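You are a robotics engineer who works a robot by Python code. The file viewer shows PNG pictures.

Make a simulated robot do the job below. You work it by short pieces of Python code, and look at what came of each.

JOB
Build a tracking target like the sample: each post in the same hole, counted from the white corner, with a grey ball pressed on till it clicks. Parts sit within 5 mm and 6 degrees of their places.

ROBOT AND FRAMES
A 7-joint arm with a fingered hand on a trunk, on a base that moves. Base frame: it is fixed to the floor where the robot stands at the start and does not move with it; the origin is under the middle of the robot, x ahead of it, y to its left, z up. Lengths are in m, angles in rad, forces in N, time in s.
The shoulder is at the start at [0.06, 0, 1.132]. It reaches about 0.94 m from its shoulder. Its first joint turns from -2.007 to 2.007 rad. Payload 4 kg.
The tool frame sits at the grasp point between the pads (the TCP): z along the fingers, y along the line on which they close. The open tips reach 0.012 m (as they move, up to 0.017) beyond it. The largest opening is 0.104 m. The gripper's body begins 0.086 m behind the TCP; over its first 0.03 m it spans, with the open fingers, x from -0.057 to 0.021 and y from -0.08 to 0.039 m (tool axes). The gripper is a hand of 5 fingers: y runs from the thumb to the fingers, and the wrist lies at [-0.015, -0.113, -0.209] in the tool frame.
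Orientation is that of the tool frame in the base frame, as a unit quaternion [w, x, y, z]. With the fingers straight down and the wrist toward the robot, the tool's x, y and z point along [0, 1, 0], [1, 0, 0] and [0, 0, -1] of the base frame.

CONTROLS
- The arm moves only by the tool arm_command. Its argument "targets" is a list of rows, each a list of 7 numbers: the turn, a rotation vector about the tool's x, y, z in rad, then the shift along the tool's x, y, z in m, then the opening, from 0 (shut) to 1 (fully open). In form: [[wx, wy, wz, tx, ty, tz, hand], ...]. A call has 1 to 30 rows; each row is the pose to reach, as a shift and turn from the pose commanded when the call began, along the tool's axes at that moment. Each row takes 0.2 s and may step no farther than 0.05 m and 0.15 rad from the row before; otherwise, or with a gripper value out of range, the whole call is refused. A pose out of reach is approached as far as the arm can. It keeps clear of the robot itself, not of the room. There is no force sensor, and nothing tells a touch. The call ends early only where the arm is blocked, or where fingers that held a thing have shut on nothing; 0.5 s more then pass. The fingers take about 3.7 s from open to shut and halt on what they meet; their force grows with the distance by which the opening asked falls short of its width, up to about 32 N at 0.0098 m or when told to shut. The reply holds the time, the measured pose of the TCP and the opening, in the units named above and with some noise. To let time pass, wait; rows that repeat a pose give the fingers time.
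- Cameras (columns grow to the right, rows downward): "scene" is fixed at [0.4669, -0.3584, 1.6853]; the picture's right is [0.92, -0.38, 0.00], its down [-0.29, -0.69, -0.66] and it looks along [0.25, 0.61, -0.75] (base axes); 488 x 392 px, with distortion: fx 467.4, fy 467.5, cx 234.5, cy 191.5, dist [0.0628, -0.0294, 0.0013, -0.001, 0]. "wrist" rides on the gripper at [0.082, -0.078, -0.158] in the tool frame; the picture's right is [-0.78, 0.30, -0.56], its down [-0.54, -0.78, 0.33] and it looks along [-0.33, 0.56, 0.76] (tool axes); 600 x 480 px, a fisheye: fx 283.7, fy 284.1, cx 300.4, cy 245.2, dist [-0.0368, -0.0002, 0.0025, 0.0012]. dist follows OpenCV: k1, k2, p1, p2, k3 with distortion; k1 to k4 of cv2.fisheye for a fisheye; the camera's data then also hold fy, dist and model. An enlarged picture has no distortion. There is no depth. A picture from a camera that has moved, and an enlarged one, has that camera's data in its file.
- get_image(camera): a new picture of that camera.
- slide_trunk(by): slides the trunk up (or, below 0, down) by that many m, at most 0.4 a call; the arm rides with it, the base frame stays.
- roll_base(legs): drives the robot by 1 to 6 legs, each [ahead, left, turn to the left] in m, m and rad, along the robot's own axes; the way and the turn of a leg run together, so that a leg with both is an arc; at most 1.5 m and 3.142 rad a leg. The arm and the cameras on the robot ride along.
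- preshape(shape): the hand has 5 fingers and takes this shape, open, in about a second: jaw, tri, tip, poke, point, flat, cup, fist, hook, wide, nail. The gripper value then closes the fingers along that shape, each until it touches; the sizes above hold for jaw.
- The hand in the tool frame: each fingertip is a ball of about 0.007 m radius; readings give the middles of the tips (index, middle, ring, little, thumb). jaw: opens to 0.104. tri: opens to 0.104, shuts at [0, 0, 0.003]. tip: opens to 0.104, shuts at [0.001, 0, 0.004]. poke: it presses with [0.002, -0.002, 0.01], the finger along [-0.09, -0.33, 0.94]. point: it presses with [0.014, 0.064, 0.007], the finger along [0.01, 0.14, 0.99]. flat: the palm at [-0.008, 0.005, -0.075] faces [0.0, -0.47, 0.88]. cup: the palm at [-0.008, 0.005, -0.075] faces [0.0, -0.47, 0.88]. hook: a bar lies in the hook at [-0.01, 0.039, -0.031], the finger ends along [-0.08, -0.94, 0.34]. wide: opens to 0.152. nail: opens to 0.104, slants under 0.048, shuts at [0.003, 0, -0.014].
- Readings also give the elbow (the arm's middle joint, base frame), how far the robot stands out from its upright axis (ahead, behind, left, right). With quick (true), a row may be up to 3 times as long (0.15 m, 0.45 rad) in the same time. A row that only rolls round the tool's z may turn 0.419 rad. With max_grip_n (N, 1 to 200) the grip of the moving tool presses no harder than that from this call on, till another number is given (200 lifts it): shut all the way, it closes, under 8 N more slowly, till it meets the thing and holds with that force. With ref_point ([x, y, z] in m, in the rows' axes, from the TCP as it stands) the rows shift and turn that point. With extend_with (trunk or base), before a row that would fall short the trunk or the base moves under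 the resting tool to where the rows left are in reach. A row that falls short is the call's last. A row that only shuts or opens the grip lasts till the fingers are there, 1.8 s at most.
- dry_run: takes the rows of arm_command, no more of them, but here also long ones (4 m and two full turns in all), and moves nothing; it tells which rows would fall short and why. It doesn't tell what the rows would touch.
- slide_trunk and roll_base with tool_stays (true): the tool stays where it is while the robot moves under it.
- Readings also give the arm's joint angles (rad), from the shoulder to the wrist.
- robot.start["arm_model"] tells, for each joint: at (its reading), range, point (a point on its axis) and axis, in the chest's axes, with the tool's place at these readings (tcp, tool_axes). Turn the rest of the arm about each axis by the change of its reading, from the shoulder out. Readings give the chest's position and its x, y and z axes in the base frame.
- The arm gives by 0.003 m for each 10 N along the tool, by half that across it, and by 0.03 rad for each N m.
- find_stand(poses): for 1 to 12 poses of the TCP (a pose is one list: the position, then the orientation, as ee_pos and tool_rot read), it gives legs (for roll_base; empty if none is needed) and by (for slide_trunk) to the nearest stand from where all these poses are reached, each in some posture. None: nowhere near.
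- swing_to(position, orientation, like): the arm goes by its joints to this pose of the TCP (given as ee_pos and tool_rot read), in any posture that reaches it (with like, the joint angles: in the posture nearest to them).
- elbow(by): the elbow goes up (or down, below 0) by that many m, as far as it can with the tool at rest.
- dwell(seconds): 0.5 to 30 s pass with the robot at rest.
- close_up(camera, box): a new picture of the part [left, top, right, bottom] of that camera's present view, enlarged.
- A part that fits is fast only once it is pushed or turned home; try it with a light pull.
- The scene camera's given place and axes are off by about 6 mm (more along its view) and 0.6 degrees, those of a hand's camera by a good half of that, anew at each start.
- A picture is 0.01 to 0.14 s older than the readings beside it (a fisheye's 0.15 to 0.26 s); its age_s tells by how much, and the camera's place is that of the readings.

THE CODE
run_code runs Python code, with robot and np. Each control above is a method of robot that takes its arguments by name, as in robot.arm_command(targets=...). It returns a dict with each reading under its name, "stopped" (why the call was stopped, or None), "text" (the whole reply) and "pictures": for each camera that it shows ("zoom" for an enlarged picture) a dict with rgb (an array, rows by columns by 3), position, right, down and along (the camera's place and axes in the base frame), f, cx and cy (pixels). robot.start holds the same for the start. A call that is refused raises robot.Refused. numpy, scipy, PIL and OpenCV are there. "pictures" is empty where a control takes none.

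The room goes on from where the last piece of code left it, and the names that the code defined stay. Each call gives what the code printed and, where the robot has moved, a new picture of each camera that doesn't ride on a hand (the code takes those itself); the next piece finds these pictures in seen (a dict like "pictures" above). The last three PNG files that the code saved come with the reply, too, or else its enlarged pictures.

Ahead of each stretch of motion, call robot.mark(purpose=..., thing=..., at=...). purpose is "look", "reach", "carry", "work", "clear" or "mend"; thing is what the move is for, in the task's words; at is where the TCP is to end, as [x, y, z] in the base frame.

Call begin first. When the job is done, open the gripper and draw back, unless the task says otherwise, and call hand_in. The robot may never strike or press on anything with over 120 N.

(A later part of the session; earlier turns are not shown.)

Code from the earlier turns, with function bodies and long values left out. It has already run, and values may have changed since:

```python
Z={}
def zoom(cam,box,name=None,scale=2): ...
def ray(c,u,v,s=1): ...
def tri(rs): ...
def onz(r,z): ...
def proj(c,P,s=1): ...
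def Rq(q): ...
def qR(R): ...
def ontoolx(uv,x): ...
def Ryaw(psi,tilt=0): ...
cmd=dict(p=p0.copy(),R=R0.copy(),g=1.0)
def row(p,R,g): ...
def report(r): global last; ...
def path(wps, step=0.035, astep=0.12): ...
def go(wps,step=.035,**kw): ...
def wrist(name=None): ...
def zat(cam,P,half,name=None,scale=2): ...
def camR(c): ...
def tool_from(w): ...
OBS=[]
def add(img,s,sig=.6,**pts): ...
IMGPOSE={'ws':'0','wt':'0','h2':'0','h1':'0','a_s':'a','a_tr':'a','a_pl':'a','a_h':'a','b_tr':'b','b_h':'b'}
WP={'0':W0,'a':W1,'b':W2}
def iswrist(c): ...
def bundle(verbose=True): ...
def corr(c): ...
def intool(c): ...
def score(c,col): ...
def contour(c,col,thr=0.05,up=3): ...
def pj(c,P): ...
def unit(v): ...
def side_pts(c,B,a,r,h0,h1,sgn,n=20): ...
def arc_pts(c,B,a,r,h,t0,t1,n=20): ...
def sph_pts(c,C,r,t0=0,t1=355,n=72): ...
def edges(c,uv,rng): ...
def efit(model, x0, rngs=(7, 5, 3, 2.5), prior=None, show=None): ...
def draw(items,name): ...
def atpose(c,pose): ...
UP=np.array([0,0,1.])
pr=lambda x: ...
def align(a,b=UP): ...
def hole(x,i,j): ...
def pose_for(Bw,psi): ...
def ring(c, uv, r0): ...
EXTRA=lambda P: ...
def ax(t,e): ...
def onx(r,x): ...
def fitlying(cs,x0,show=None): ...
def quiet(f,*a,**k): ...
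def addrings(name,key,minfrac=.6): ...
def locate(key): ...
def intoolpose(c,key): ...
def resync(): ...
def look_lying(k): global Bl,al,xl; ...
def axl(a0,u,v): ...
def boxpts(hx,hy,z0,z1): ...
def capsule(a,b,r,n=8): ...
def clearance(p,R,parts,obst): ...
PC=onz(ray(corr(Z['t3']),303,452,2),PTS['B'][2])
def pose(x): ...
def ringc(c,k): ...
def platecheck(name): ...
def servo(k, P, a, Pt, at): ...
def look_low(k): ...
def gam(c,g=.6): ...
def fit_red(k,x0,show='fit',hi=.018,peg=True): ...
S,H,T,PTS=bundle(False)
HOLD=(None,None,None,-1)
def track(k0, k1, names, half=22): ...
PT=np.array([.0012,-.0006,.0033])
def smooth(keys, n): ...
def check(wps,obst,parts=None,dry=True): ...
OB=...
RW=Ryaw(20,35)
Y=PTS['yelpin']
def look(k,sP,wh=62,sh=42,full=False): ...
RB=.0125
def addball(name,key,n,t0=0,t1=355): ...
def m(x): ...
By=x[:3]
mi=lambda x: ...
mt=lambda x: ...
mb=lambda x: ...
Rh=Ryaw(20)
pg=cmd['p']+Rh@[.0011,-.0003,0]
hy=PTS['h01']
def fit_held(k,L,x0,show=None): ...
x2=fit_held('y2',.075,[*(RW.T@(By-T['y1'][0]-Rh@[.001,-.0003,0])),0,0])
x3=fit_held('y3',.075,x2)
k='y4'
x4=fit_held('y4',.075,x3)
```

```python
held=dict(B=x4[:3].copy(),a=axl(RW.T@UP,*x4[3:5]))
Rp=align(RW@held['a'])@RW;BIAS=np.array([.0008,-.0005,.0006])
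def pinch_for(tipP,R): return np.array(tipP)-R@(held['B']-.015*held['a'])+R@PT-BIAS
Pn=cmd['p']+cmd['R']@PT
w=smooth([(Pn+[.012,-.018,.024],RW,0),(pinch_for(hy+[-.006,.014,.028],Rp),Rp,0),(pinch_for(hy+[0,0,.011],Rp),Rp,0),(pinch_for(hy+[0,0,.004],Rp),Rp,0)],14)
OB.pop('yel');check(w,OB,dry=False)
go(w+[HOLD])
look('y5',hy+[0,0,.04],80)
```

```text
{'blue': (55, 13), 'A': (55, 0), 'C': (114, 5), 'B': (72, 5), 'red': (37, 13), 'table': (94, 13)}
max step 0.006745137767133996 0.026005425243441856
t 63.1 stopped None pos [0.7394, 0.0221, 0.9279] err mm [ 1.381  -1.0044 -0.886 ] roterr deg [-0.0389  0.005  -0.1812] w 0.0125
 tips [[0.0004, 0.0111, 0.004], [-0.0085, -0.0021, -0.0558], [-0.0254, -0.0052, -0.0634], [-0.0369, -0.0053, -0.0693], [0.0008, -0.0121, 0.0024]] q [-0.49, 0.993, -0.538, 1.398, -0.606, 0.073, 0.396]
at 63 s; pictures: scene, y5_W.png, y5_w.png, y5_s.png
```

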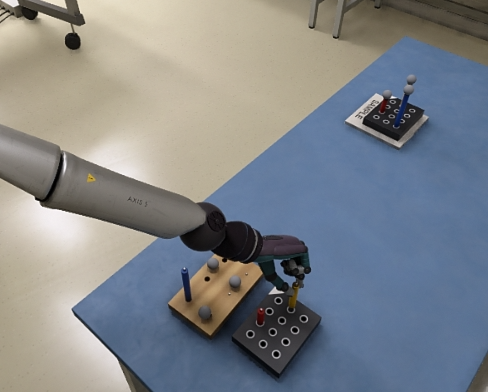

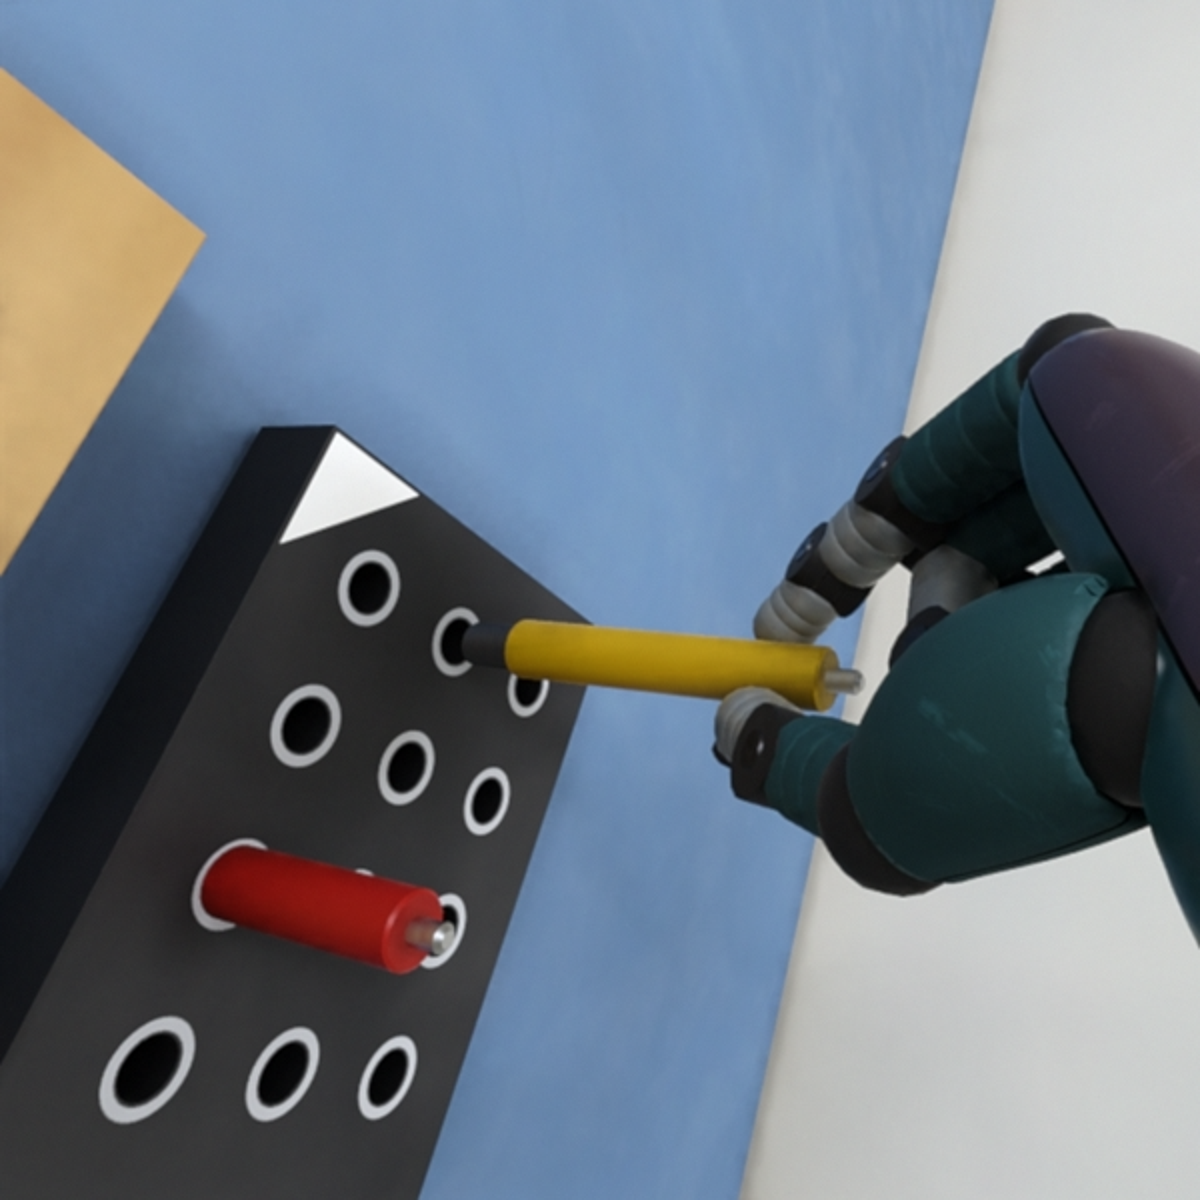

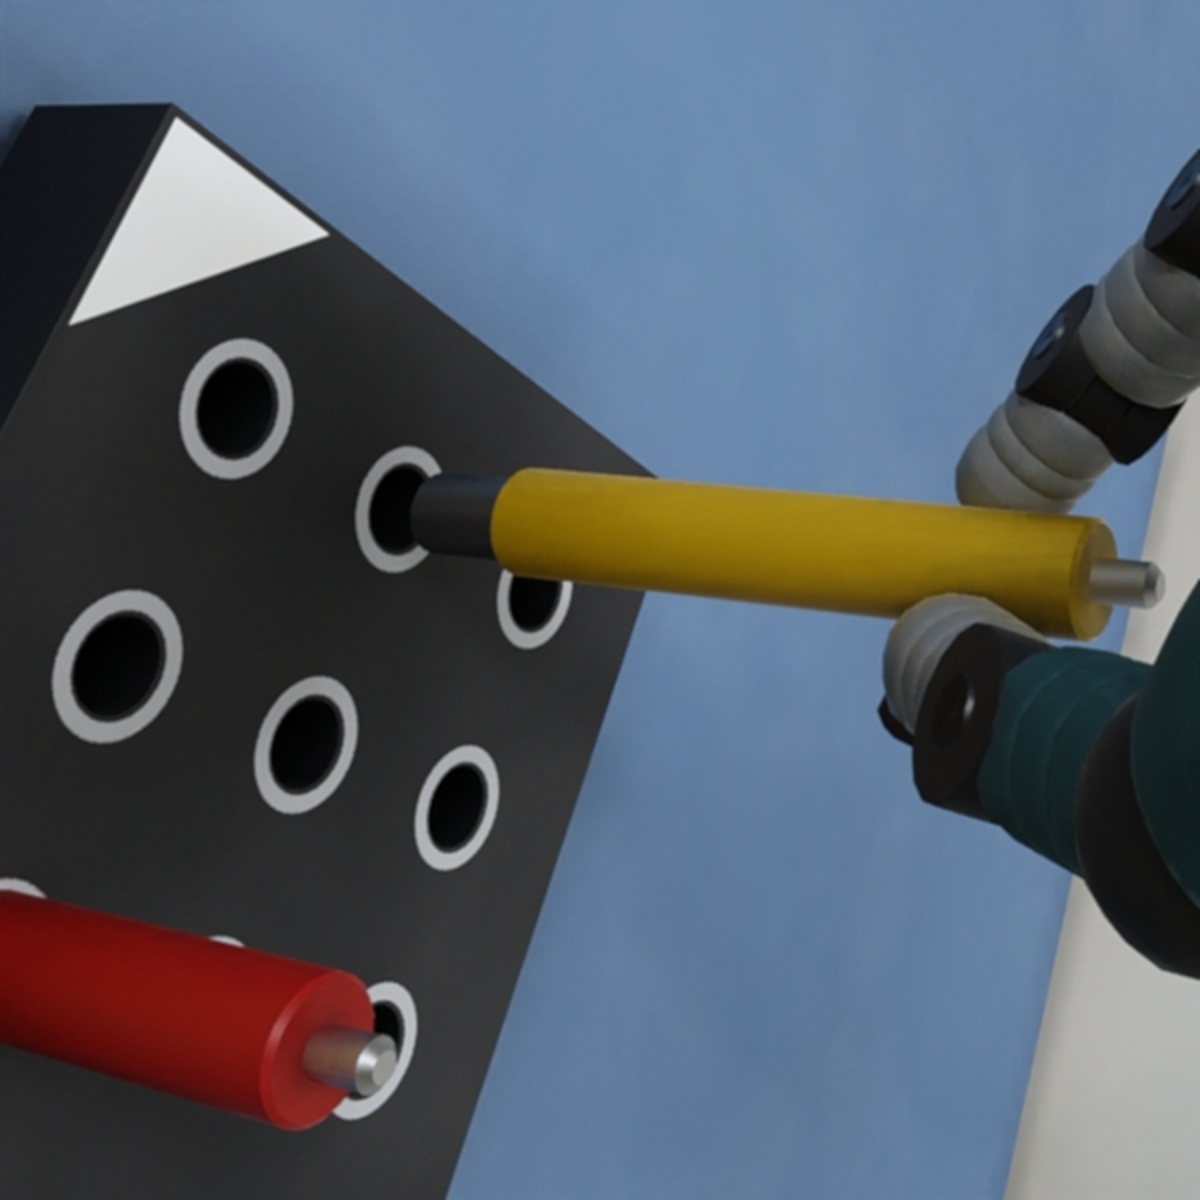

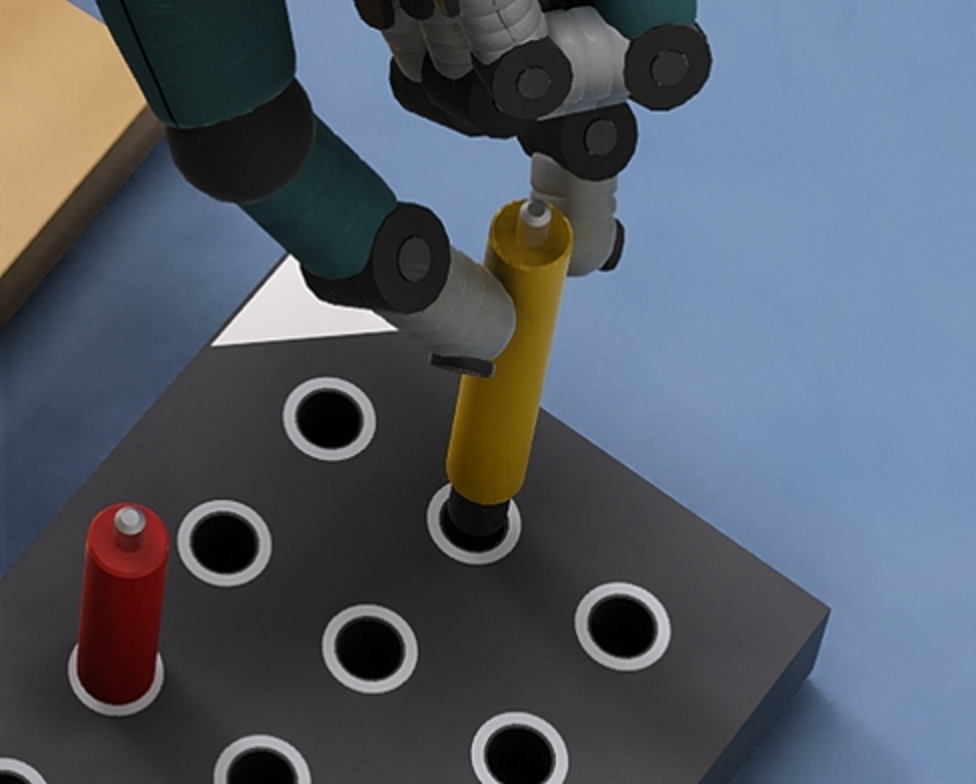

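```python
def fit_post(k,L,hole,show='fit',x0=None):
    gam(Z[k+'_s'],.7)
    cw=atpose(Z[k+'_w'],T[k]);cs=corr(Z[k+'_s']);p,R=T[k];a=R@held['a']
    if x0 is None: x0=[*(p+R@held['B']),a[0]/a[2],a[1]/a[2]]
    def m(x):
        B=x[:3];a=unit([x[3],x[4],1]);r=.0064;o=[]
        for c,hi in((cw,L-.028),(cs,L-.047)): o+=[(c,side_pts(c,B,a,r,.002,hi,s,30)) for s in(1,-1)]+[(c,arc_pts(c,B,a,r,0,-80,80,30)),(c,arc_pts(c,B,a,r-.0002,L-.0003,95,135,8)),(c,arc_pts(c,B,a,r-.0002,L-.0003,225,265,8))]
        return o+[(cs,side_pts(cs,B,a,r,L-.045,L-.005,1,20))]
    x=efit(m,x0,show=show,rngs=(6,4,3,2,2));a=unit([x[3],x[4],1])
    print('lean deg',np.degrees(x[3:5]),'peg tip - hole mm',(x[:3]-.015*a-hole)*1e3,'in tool',R.T@(x[:3]-p),R.T@a)
    held.update(B=R.T@(x[:3]-p),a=R.T@a)
    return x[:3],a
def rings_locate(k):
    quiet(addrings,k+'_W',k,.7);quiet(addrings,k+'_w',k,.6);print([(o[0],o[1]) for o in OBS if o[0].startswith(k+'_')].__len__(),'rings');return locate(k)
platecheck('y5_s');rings_locate('y5');B,a=fit_post('y5',.075,hy)
```

```text
y5_s [('h00', array([0.1, 0.1])), ('h02', array([0.1, 0.5])), ('h10', array([0.1, 0.1])), ('h11', array([-0. ,  0.3]))]
14 rings
locate y5 vs reading [-0.8615 -0.0227  1.3925] [-0.0482  0.0479  0.0118] rms 0.41 vs cmd [ 0.5661 -0.4747  1.961 ]
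fit [ 0.7398  0.0213  0.8649  0.0032 -0.0043] sd(1px) [0.0867 0.0872 0.0955 2.9913 2.7806] med 0.31 n 232
lean deg [ 0.1833 -0.2469] peg tip - hole mm [0.0199 0.049  4.6586] in tool [ 0.0365 -0.0011  0.0549] [-0.579   0.0287 -0.8148]
at 63 s; pictures: fit.png
```

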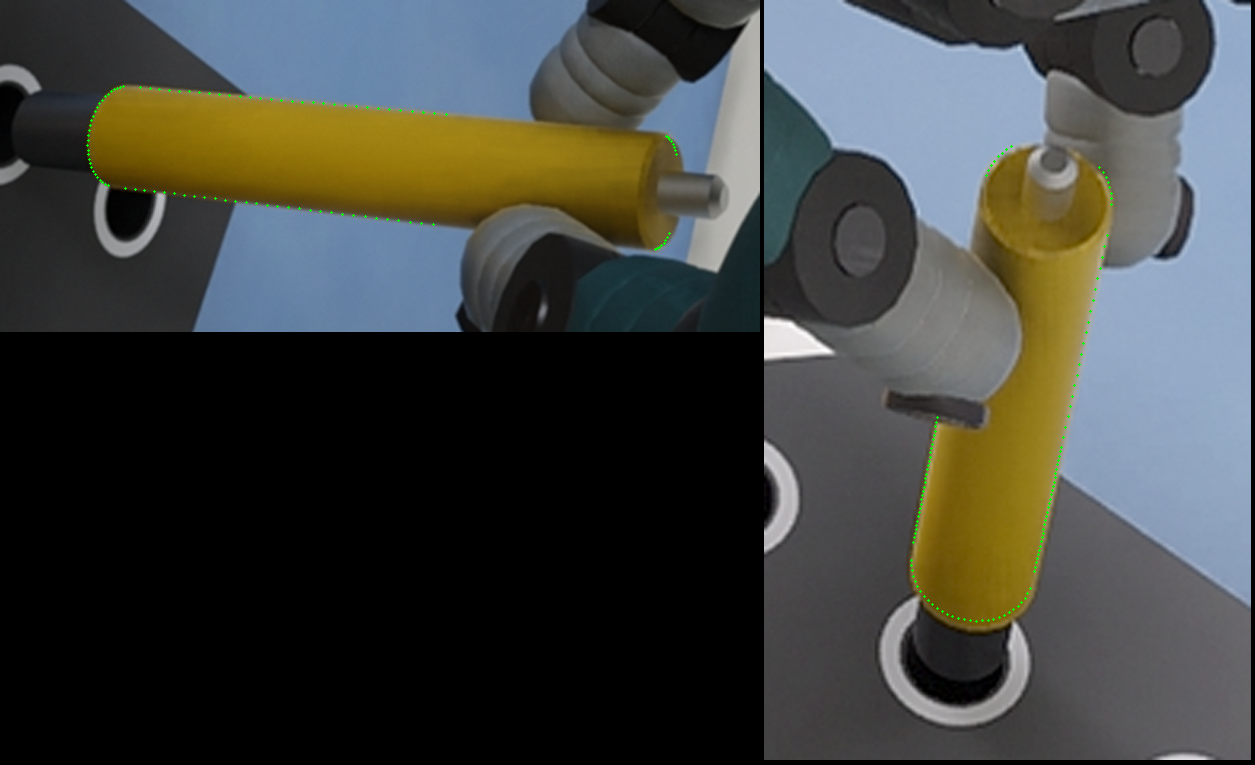

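```python
def look(k,sP,wh=62,sh=42,save=''):
    WP[k]=wrist()
    Z[k+'_W']=zoom('wrist',[130,130,400,400],k+'_W' if 'W' in save else None)
    Z[k+'_w']=zat('wrist',sP,wh,k+'_w' if 'w' in save else None)
    u,v=proj(corr(robot.start['pictures']['scene']),sP);v=min(v,392-sh*.8)
    Z[k+'_s']=zoom('scene',[int(u-sh),int(v-sh*.8),int(u+sh),int(v+sh*.8)],k+'_s' if 's' in save else None)
    for s in 'wWs': IMGPOSE[k+'_'+s]=k
report(robot.dwell(seconds=.5))
look('y6',hy+[0,0,.04],80);rings_locate('y6');B,a=fit_post('y6',.075,hy)
```

```text
t 63.6 stopped None pos [0.7392, 0.0224, 0.9279] err mm [ 1.181  -0.7044 -0.886 ] roterr deg [-0.0389  0.005  -0.1812] w 0.0124
 tips [[0.0004, 0.0111, 0.004], [-0.0085, -0.0021, -0.0558], [-0.0254, -0.0052, -0.0634], [-0.0369, -0.0053, -0.0693], [0.0008, -0.0121, 0.0024]] q [-0.492, 0.993, -0.539, 1.398, -0.604, 0.073, 0.398]
14 rings
locate y6 vs reading [-0.3798 -0.7068 -0.317 ] [-0.037   0.0383  0.0371] rms 0.34 vs cmd [ 0.8448 -0.8872  0.1899]
fit [ 0.7398  0.0212  0.8635 -0.0013  0.0004] sd(1px) [0.1123 0.1089 0.1056 2.5402 2.3652] med 0.41 n 232
lean deg [-0.0759  0.0224] peg tip - hole mm [ 0.0421 -0.1175  3.331 ] in tool [ 0.0366 -0.0013  0.0543] [-0.5741  0.0267 -0.8184]
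at 64 s; pictures: scene, fit.png
```

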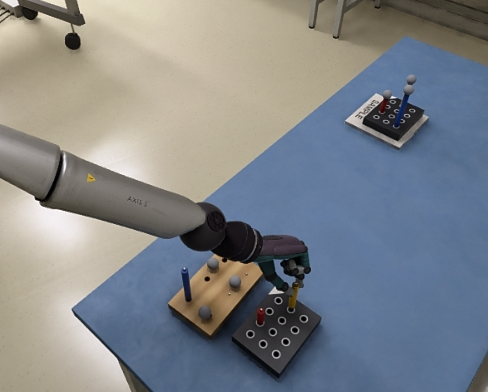

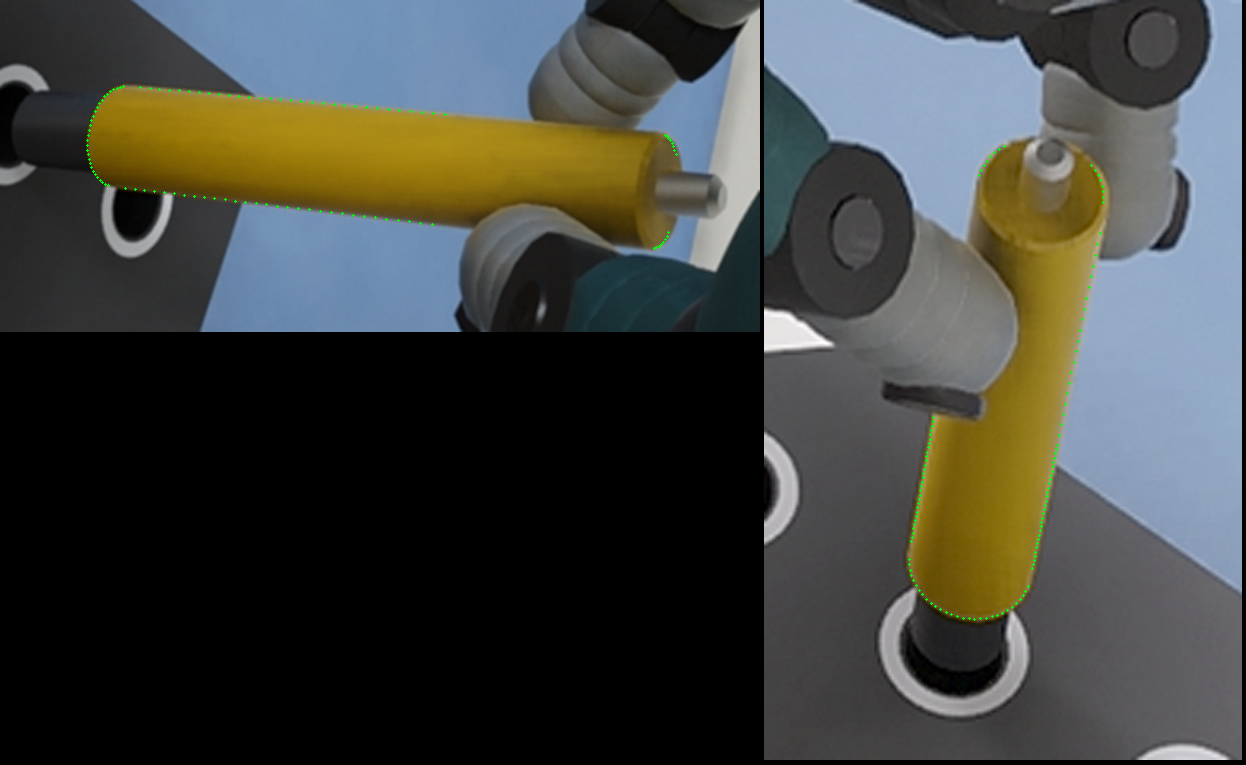

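```python
pn=cmd['p']+[-.0001,.0001,-.0065]
robot.mark(purpose='work',thing='yellow post',at=list(map(float,cmd['p']-[0,0,.0195])))
go([(pn,None,0,-3),HOLD])
look('y7',hy+[0,0,.035],80,save='ws')
```

```text
t 64.6 stopped None pos [0.7388, 0.0238, 0.9231] err mm [0.881  0.5956 0.814 ] roterr deg [-0.0389  0.005  -0.1812] w 0.0108
 tips [[0.0004, 0.0111, 0.004], [-0.0085, -0.0021, -0.0558], [-0.0254, -0.0052, -0.0634], [-0.0369, -0.0053, -0.0693], [0.0008, -0.0124, 0.0037]] q [-0.503, 1.009, -0.553, 1.4, -0.597, 0.061, 0.407]
at 65 s; pictures: scene, y7_w.png, y7_s.png
```

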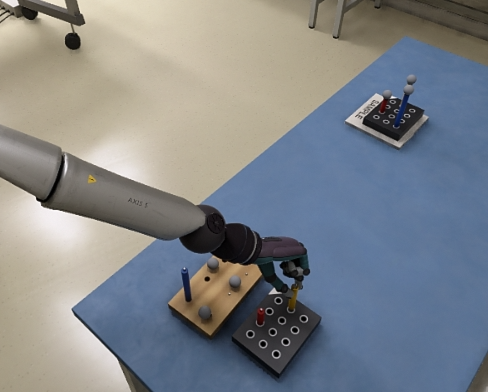

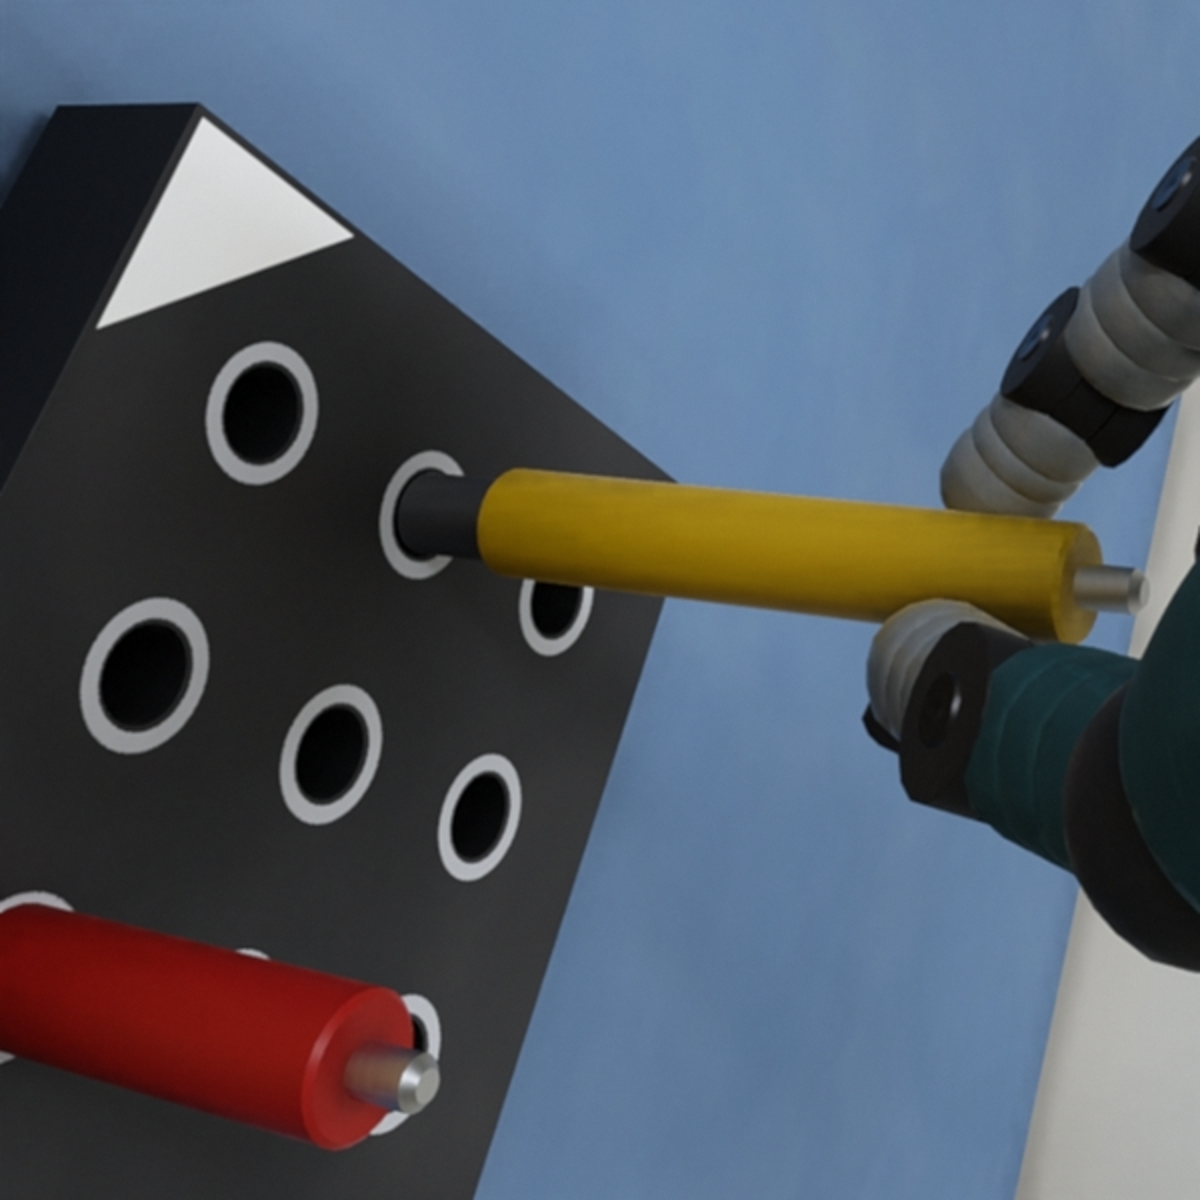

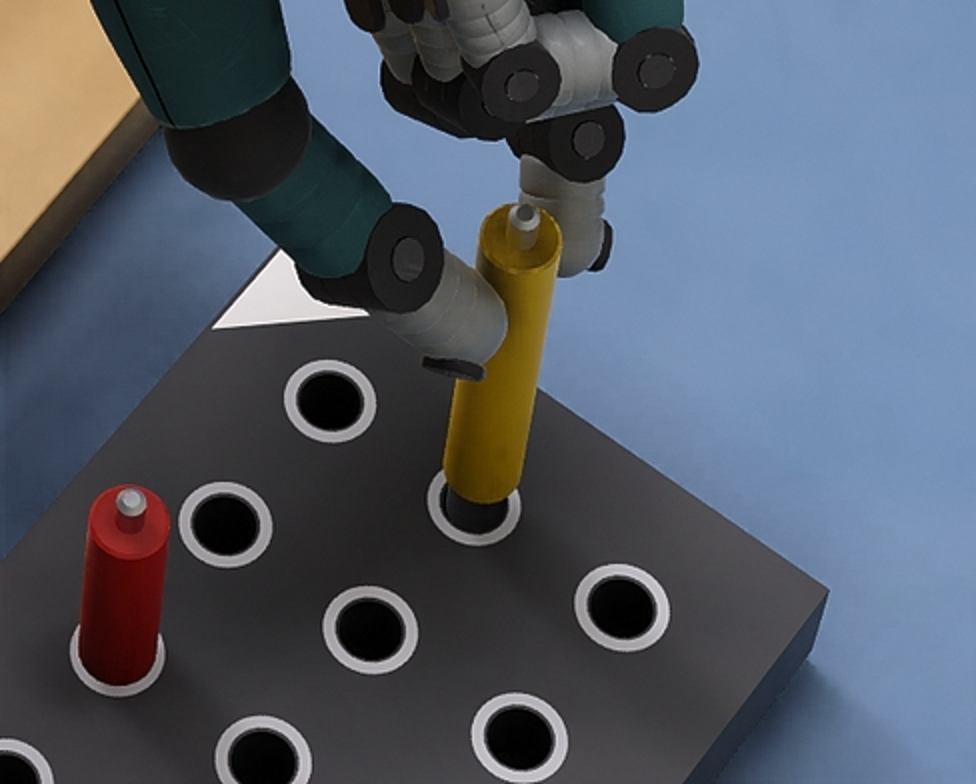

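```python
pn=cmd['p']+[.0003,0,-.0135]
go([(pn,None,0,-4),HOLD,HOLD])
look('y8',hy+[0,0,.03],80,save='ws');rings_locate('y8');B,a=fit_post('y8',.075,hy,show=None)
```

```text
t 65.8 stopped None pos [0.7391, 0.0225, 0.9096] err mm [ 0.881  -0.7044  0.814 ] roterr deg [-0.0574 -0.0242 -0.2445] w 0.0108
 tips [[0.0004, 0.0111, 0.004], [-0.0085, -0.0021, -0.0558], [-0.0254, -0.0052, -0.0634], [-0.0369, -0.0053, -0.0693], [-0.0001, -0.0121, 0.0036]] q [-0.515, 1.045, -0.578, 1.395, -0.583, 0.037, 0.424]
11 rings
locate y8 vs reading [-0.9876  0.2426 -0.7177] [0.006  0.0341 0.0457] rms 0.33 vs cmd [ 0.0438 -1.0223  1.4798]
fit [ 0.7399  0.021   0.845  -0.007  -0.0095] sd(1px) [0.0741 0.0647 0.0729 2.072  1.7567] med 0.29 n 232
lean deg [-0.4029 -0.5445] peg tip - hole mm [  0.2688  -0.1931 -15.1508] in tool [ 0.0362 -0.0007  0.0543] [-0.581   0.0186 -0.8137]
at 66 s; pictures: scene, y8_w.png, y8_s.png
```

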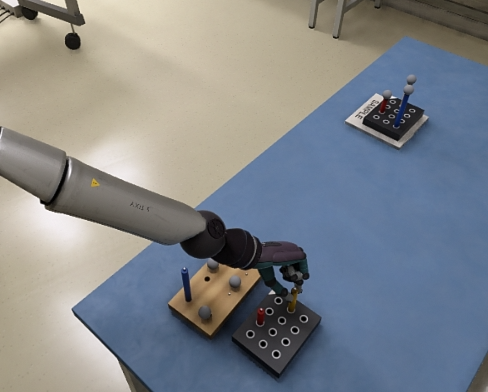

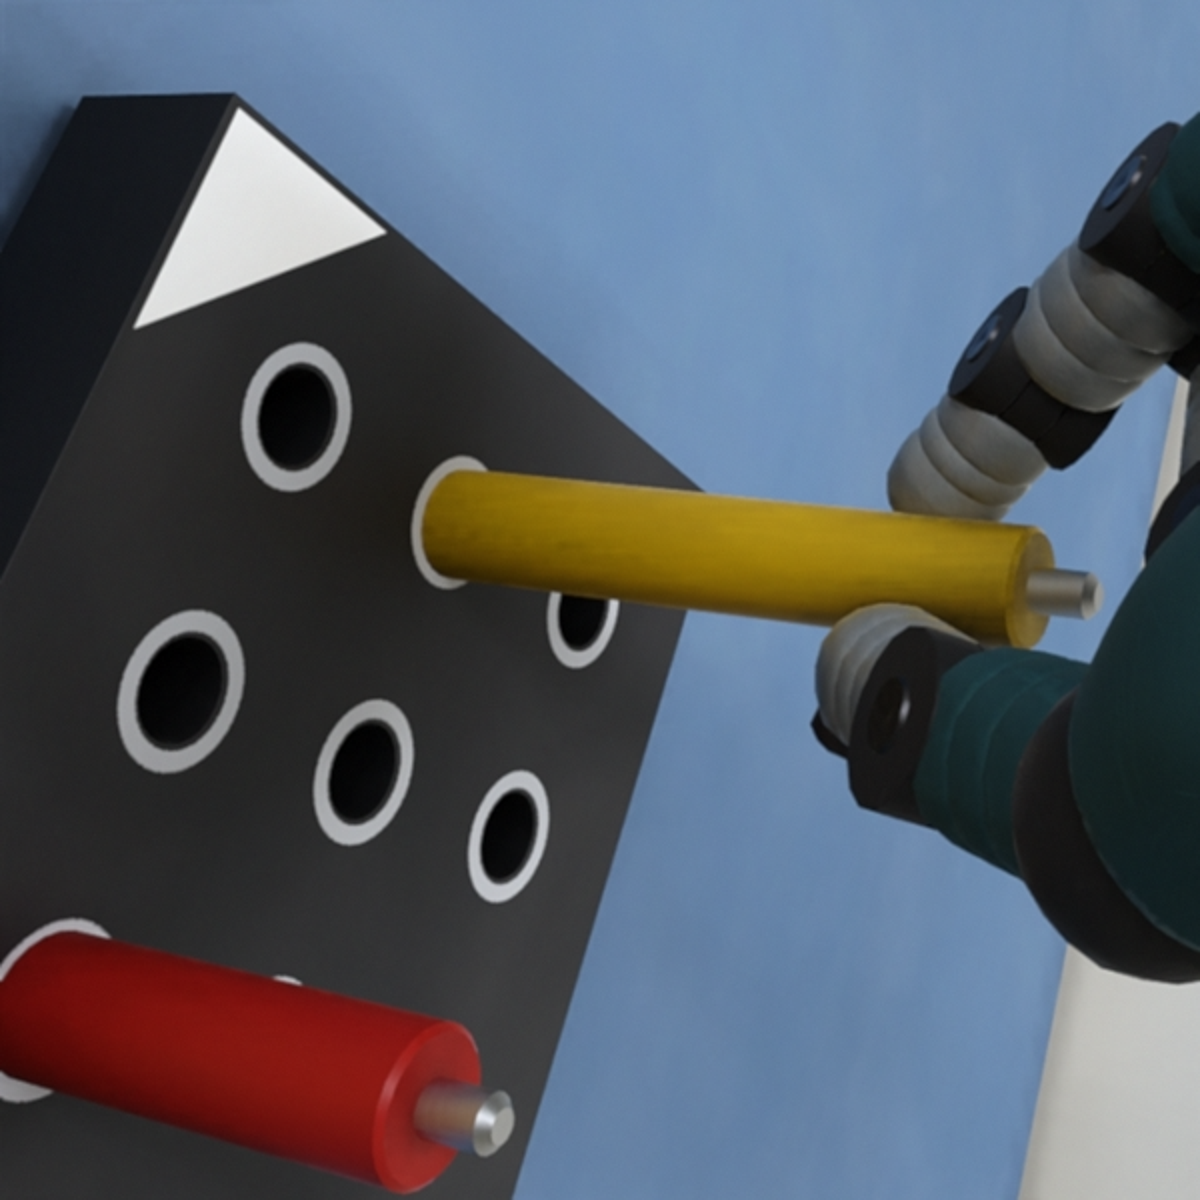

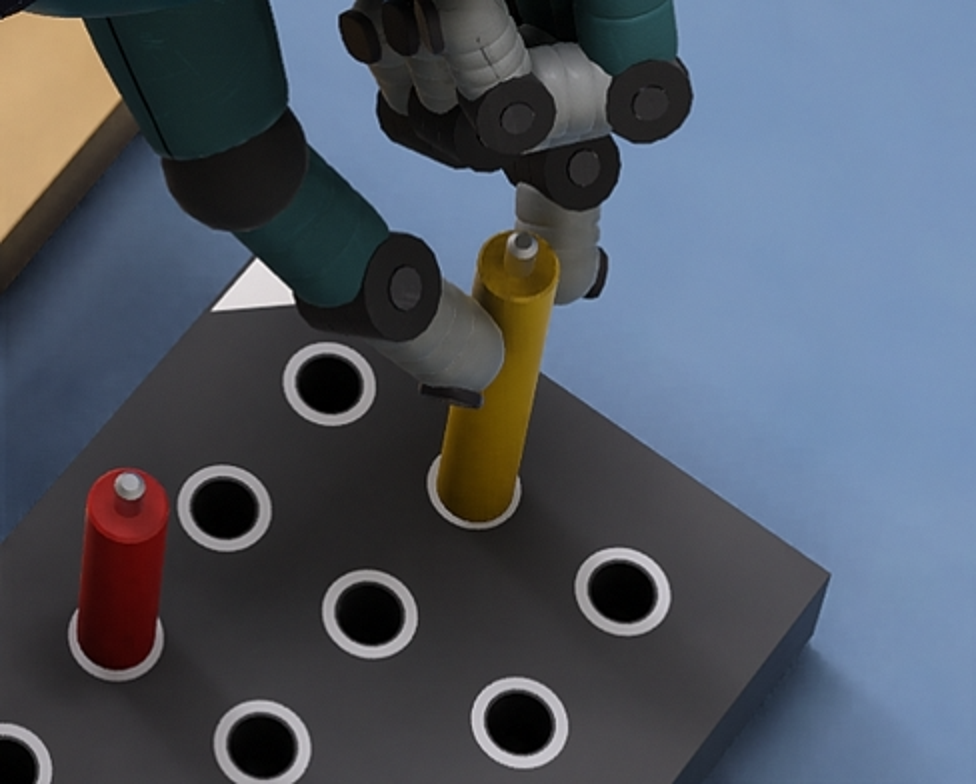

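```python
U=PTS['bluepin'];OFF=Rh@np.array([.0011,-.0003,0]);Pn=cmd['p']+cmd['R']@PT
OB['yel']=(hy,.84,.921,.0065)
robot.mark(purpose='clear',thing='yellow post',at=list(map(float,cmd['p']+[0,0,.04])))
go([(None,None,.24)])
w=smooth([(Pn+[0,0,.035],RW,.27),([.68,.06,.978],RW,.27),(np.array([U[0]+.004,U[1]-.002,.976])+OFF,RW,.27),(np.array([U[0],U[1],.957])+OFF,RW,.26),(np.array([U[0],U[1],.933])+OFF,RW,.24)],20)
check(w,OB)
robot.mark(purpose='reach',thing='blue post',at=list(map(float,w[-1][0])))
go(w+[HOLD,HOLD])
look('b1',[U[0],U[1],.90],90,save='Wws')
```

```text
t 67.2 stopped None pos [0.738, 0.0228, 0.9087] err mm [-0.219  -0.4044 -0.086 ] roterr deg [-0.0389  0.005  -0.1812] w 0.026
 tips [[0.0005, 0.02, 0.0042], [-0.0079, -0.0038, -0.0478], [-0.0253, -0.0065, -0.0556], [-0.0374, -0.0062, -0.0637], [-0.0012, -0.0209, 0.0031]] q [-0.517, 1.047, -0.579, 1.396, -0.583, 0.035, 0.426]
{'blue': (5, 17), 'A': (79, 19), 'C': (71, 19), 'B': (87, 19), 'red': (28, 0), 'yel': (5, 0), 'table': (82, 0)}
max step 0.009738392610838458 0.02660459526464078
every row is in reach
t 71.9 stopped None pos [0.5602, 0.1207, 0.9368] err mm [-0.3816 -0.6049  0.4085] roterr deg [ 0.0589  0.1253 -0.1428] w 0.0261
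 tips [[0.0005, 0.02, 0.0042], [-0.0085, -0.0039, -0.0469], [-0.0248, -0.0067, -0.0556], [-0.0367, -0.0081, -0.0624], [-0.0012, -0.0209, 0.0031]] q [-1.189, 0.908, -0.932, 1.923, -0.515, 0.012, 0.658]
at 72 s; pictures: scene, b1_W.png, b1_w.png, b1_s.png
```

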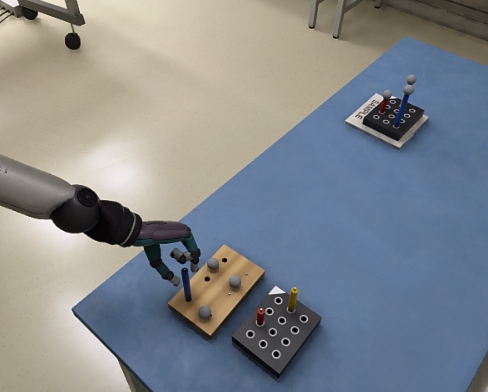

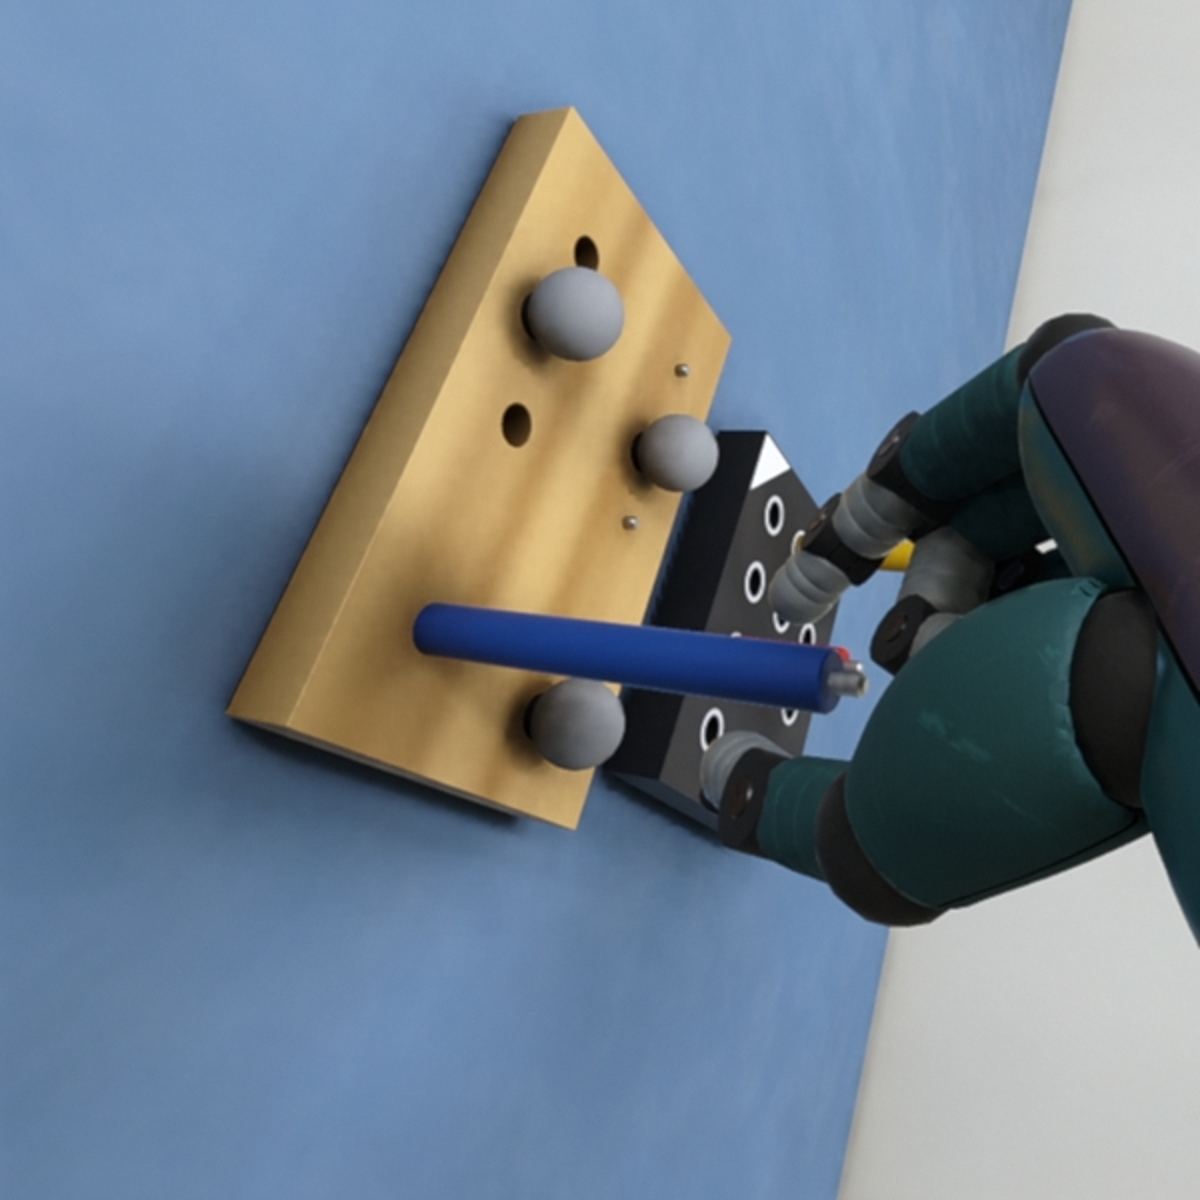

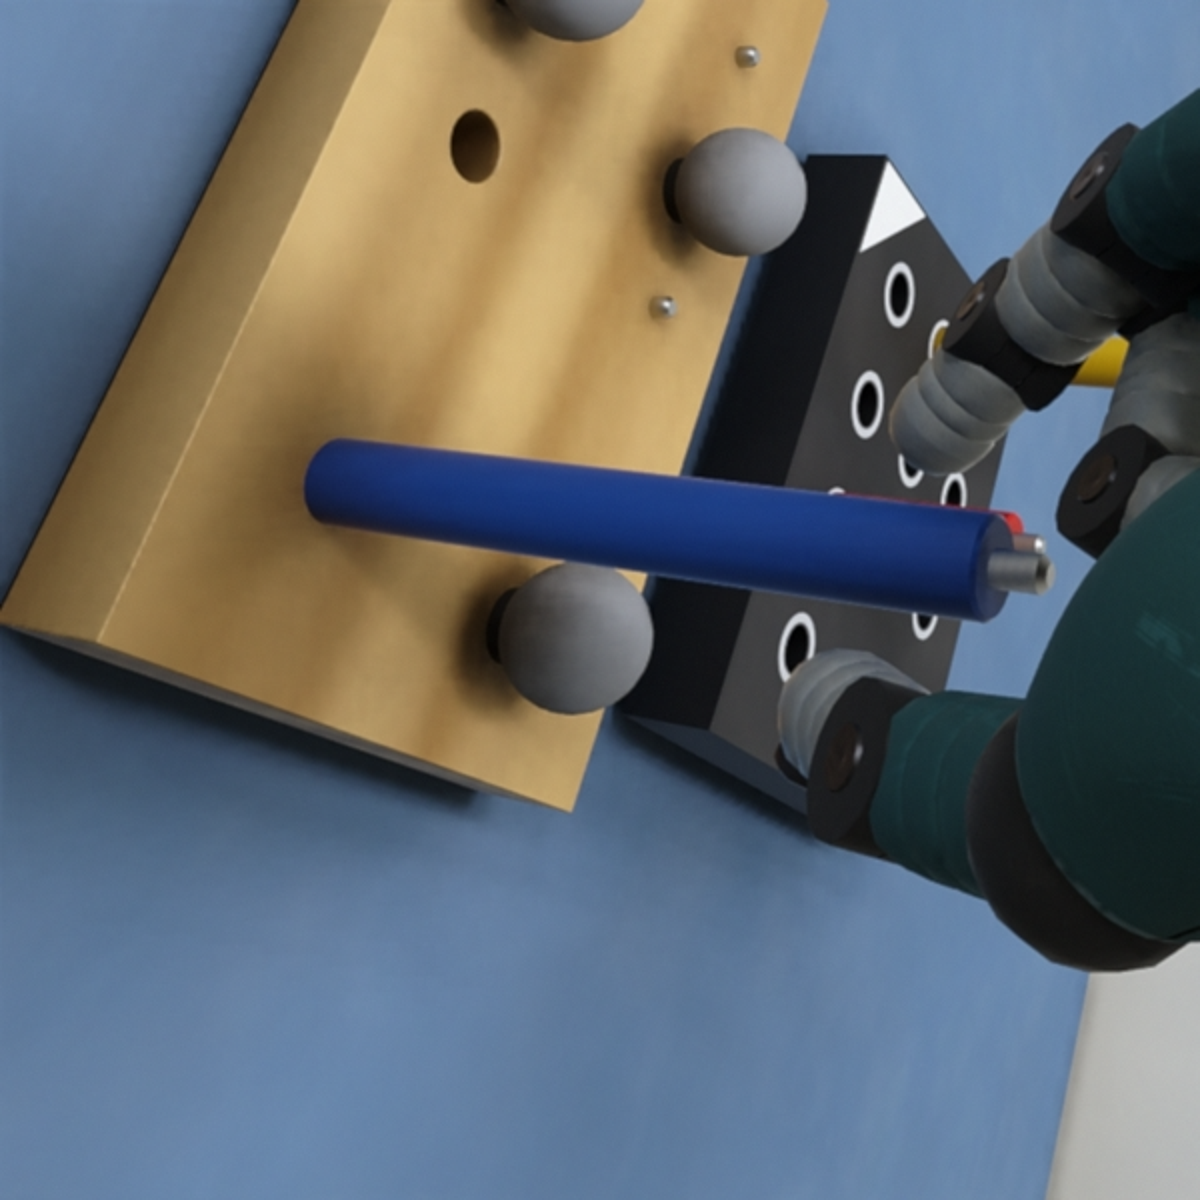

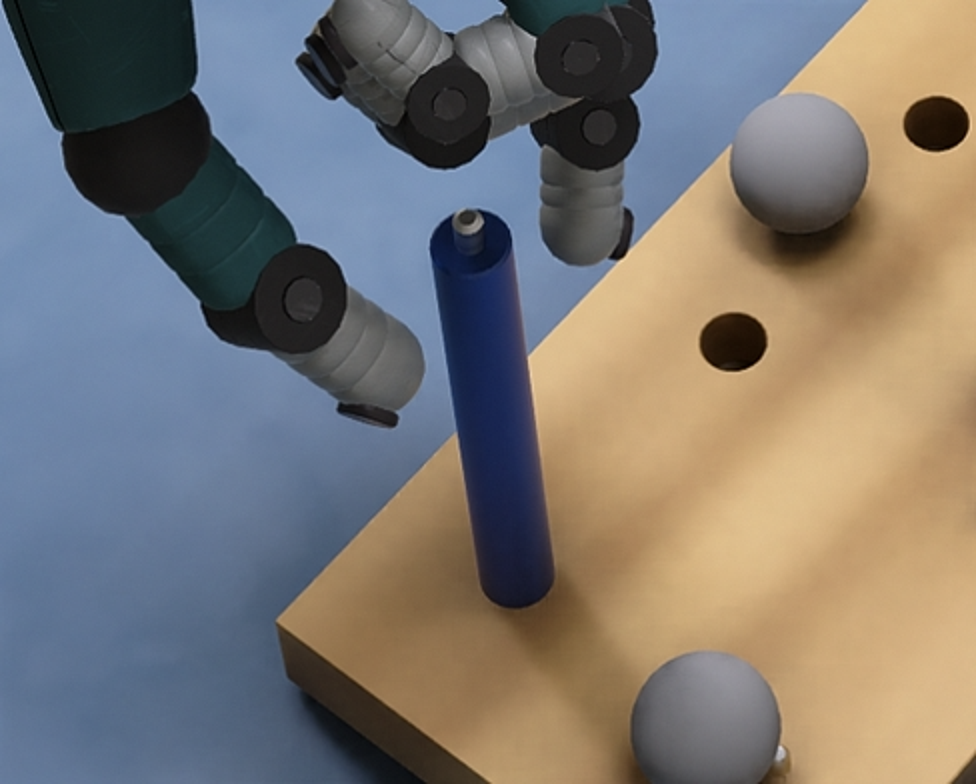

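```python
k='b1'
add('b1_W',2,.5,c4=(572,106),c3=(733,339));add('b1_w',2,.5,h00=(899.5,294.5),h10=(868,404),c1=(99,642),c2=(572,812),pc2=(709,728))
locate(k);addball('b1_W',k,'A',-130,130);addball('b1_w',k,'B',-130,130);p,R=locate(k)
gam(Z['b1_s'],.7)
cw=atpose(Z['b1_w'],T[k]);cs=corr(Z['b1_s'])
def fit_stand(cams,B0,L):
    def m(x):
        B=x[:3];a=unit([x[3],x[4],1]);r=.0064;o=[]
        for c in cams: o+=[(c,side_pts(c,B,a,r,.003,L-.003,s,30)) for s in(1,-1)]+[(c,arc_pts(c,B,a,r,0,-70,70)),(c,arc_pts(c,B,a,r-.0002,L-.0003,100,135,8)),(c,arc_pts(c,B,a,r-.0002,L-.0003,225,260,8))]
        return o
    x=efit(m,[*B0,0,0]);return x[:3],unit([x[3],x[4],1]),m(x)
def fit_tips(k):
    p,R=T[k];cw=atpose(Z[k+'_w'],T[k]);cs=corr(Z[k+'_s']);ft=last['fingertips']
    mi=lambda x:[(cw,sph_pts(cw,x[:3],.0066,60,200,30)),(cs,sph_pts(cs,x[:3],.0066,60,180,30))]
    mt=lambda x:[(cw,sph_pts(cw,x[:3],.0076,170,270,30)),(cs,sph_pts(cs,x[:3],.0076,-50,50,30))]
    xi=quiet(efit,mi,p+R@[.0003,ft[0][1],.0036],rngs=(6,4,3,2));xt=quiet(efit,mt,p+R@[0,ft[4][1],.003],rngs=(6,4,3,2))
    print('index',R.T@(xi-p),'thumb',R.T@(xt-p));return xi,xt,mi(xi)+mt(xt)
Bb,ab,its=fit_stand((cw,cs),[U[0],U[1],.8417],.105);xi,xt,it2=fit_tips(k)
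mb=lambda x:[(cw,sph_pts(cw,x[:3],RB,-60,130)),(corr(Z['t3']),sph_pts(corr(Z['t3']),x[:3],RB))]
PTS['C']=PC=efit(mb,PC)
draw(its+it2,'fit')
mid=(xi+xt)/2;G=Bb+ab*(mid[2]-Bb[2]);print('post - pinch (visual)',Rh.T@(G-mid)*1e3,' (reading)',Rh.T@(G-p-R@PT)*1e3)
Gy=held['B']+.0625*held['a'];print('yellow was at',Rh.T@RW@(Gy-PT)*1e3)
```

```text
locate b1 vs reading [-0.7306 -0.5932  0.69  ] [-0.0182 -0.0437  0.0413] rms 0.84 vs cmd [ 0.0777 -1.0776 -0.1512]
b1_W A [-0.0104  0.0575 12.4742]
b1_w B [-0.0116  0.0512 12.4635]
locate b1 vs reading [-0.7394 -0.6007  0.7126] [-0.0102 -0.0459  0.039 ] rms 0.77 vs cmd [ 0.069  -1.0851 -0.1286]
fit [0.5612 0.1193 0.8419 0.0005 0.003 ] sd(1px) [0.0683 0.0877 0.1115 1.1473 1.9202] med 0.17 n 192
index [0.0001 0.0205 0.0042] thumb [ 0.0001 -0.0203  0.003 ]
fit [0.5799 0.0733 0.8555] sd(1px) [0.0517 0.0533 0.0725] med 0.1 n 144
post - pinch (visual) [1.2222 0.3234 0.0004]  (reading) [ 0.1213  0.9869 -0.3706]
yellow was at [-1.1719  1.073  -0.6438]
at 72 s; pictures: none, as the robot has not moved
```

```python
pg=cmd['p']+Rh@[.0011,.0001,0];hb=PTS['h32']
robot.mark(purpose='reach',thing='blue post',at=list(map(float,pg)))
go([(pg,None,.18,-2),(None,None,0),HOLD],max_grip_n=5)
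robot.mark(purpose='carry',thing='blue post',at=list(map(float,hb+[0,0,.092]-RW@PT)))
go([(pg+[0,0,.002],None,0,-1),(pg+[0,0,.010],None,0,-2),HOLD])
look('b2',[U[0],U[1],.91],90,save='ws')
x2=fit_held('b2',.105,[*(RW.T@(Bb-p-Rh@[.0011,0,0])),0,0])
```

```text
t 73.8 stopped None pos [0.5599, 0.1221, 0.9366] err mm [-0.3994 -0.2728  0.2085] roterr deg [ 0.0857 -0.0269 -0.0948] w 0.0159
 tips [[0.0011, 0.0115, 0.0032], [-0.0077, -0.0041, -0.0546], [-0.0245, -0.0066, -0.062], [-0.035, -0.0084, -0.068], [-0.0006, -0.0112, 0.0019]] q [-1.19, 0.908, -0.93, 1.922, -0.515, 0.016, 0.658]
t 74.9 stopped None pos [0.5611, 0.1222, 0.9466] err mm [ 0.8006 -0.1728  0.2085] roterr deg [ 0.0857 -0.0269 -0.0948] w 0.0154
 tips [[0.0011, 0.0115, 0.0032], [-0.0081, -0.0029, -0.0568], [-0.0256, -0.0059, -0.064], [-0.0368, -0.0059, -0.0686], [-0.0012, -0.0129, 0.0018]] q [-1.189, 0.873, -0.929, 1.923, -0.525, 0.038, 0.642]
fit [ 0.0532  0.      0.0791 -0.0195 -0.0175] sd(1px) [ 0.1019  0.3665  1.2062 17.5192  8.7495] med 0.12 n 100
at 75 s; pictures: scene, b2_w.png, b2_s.png
```

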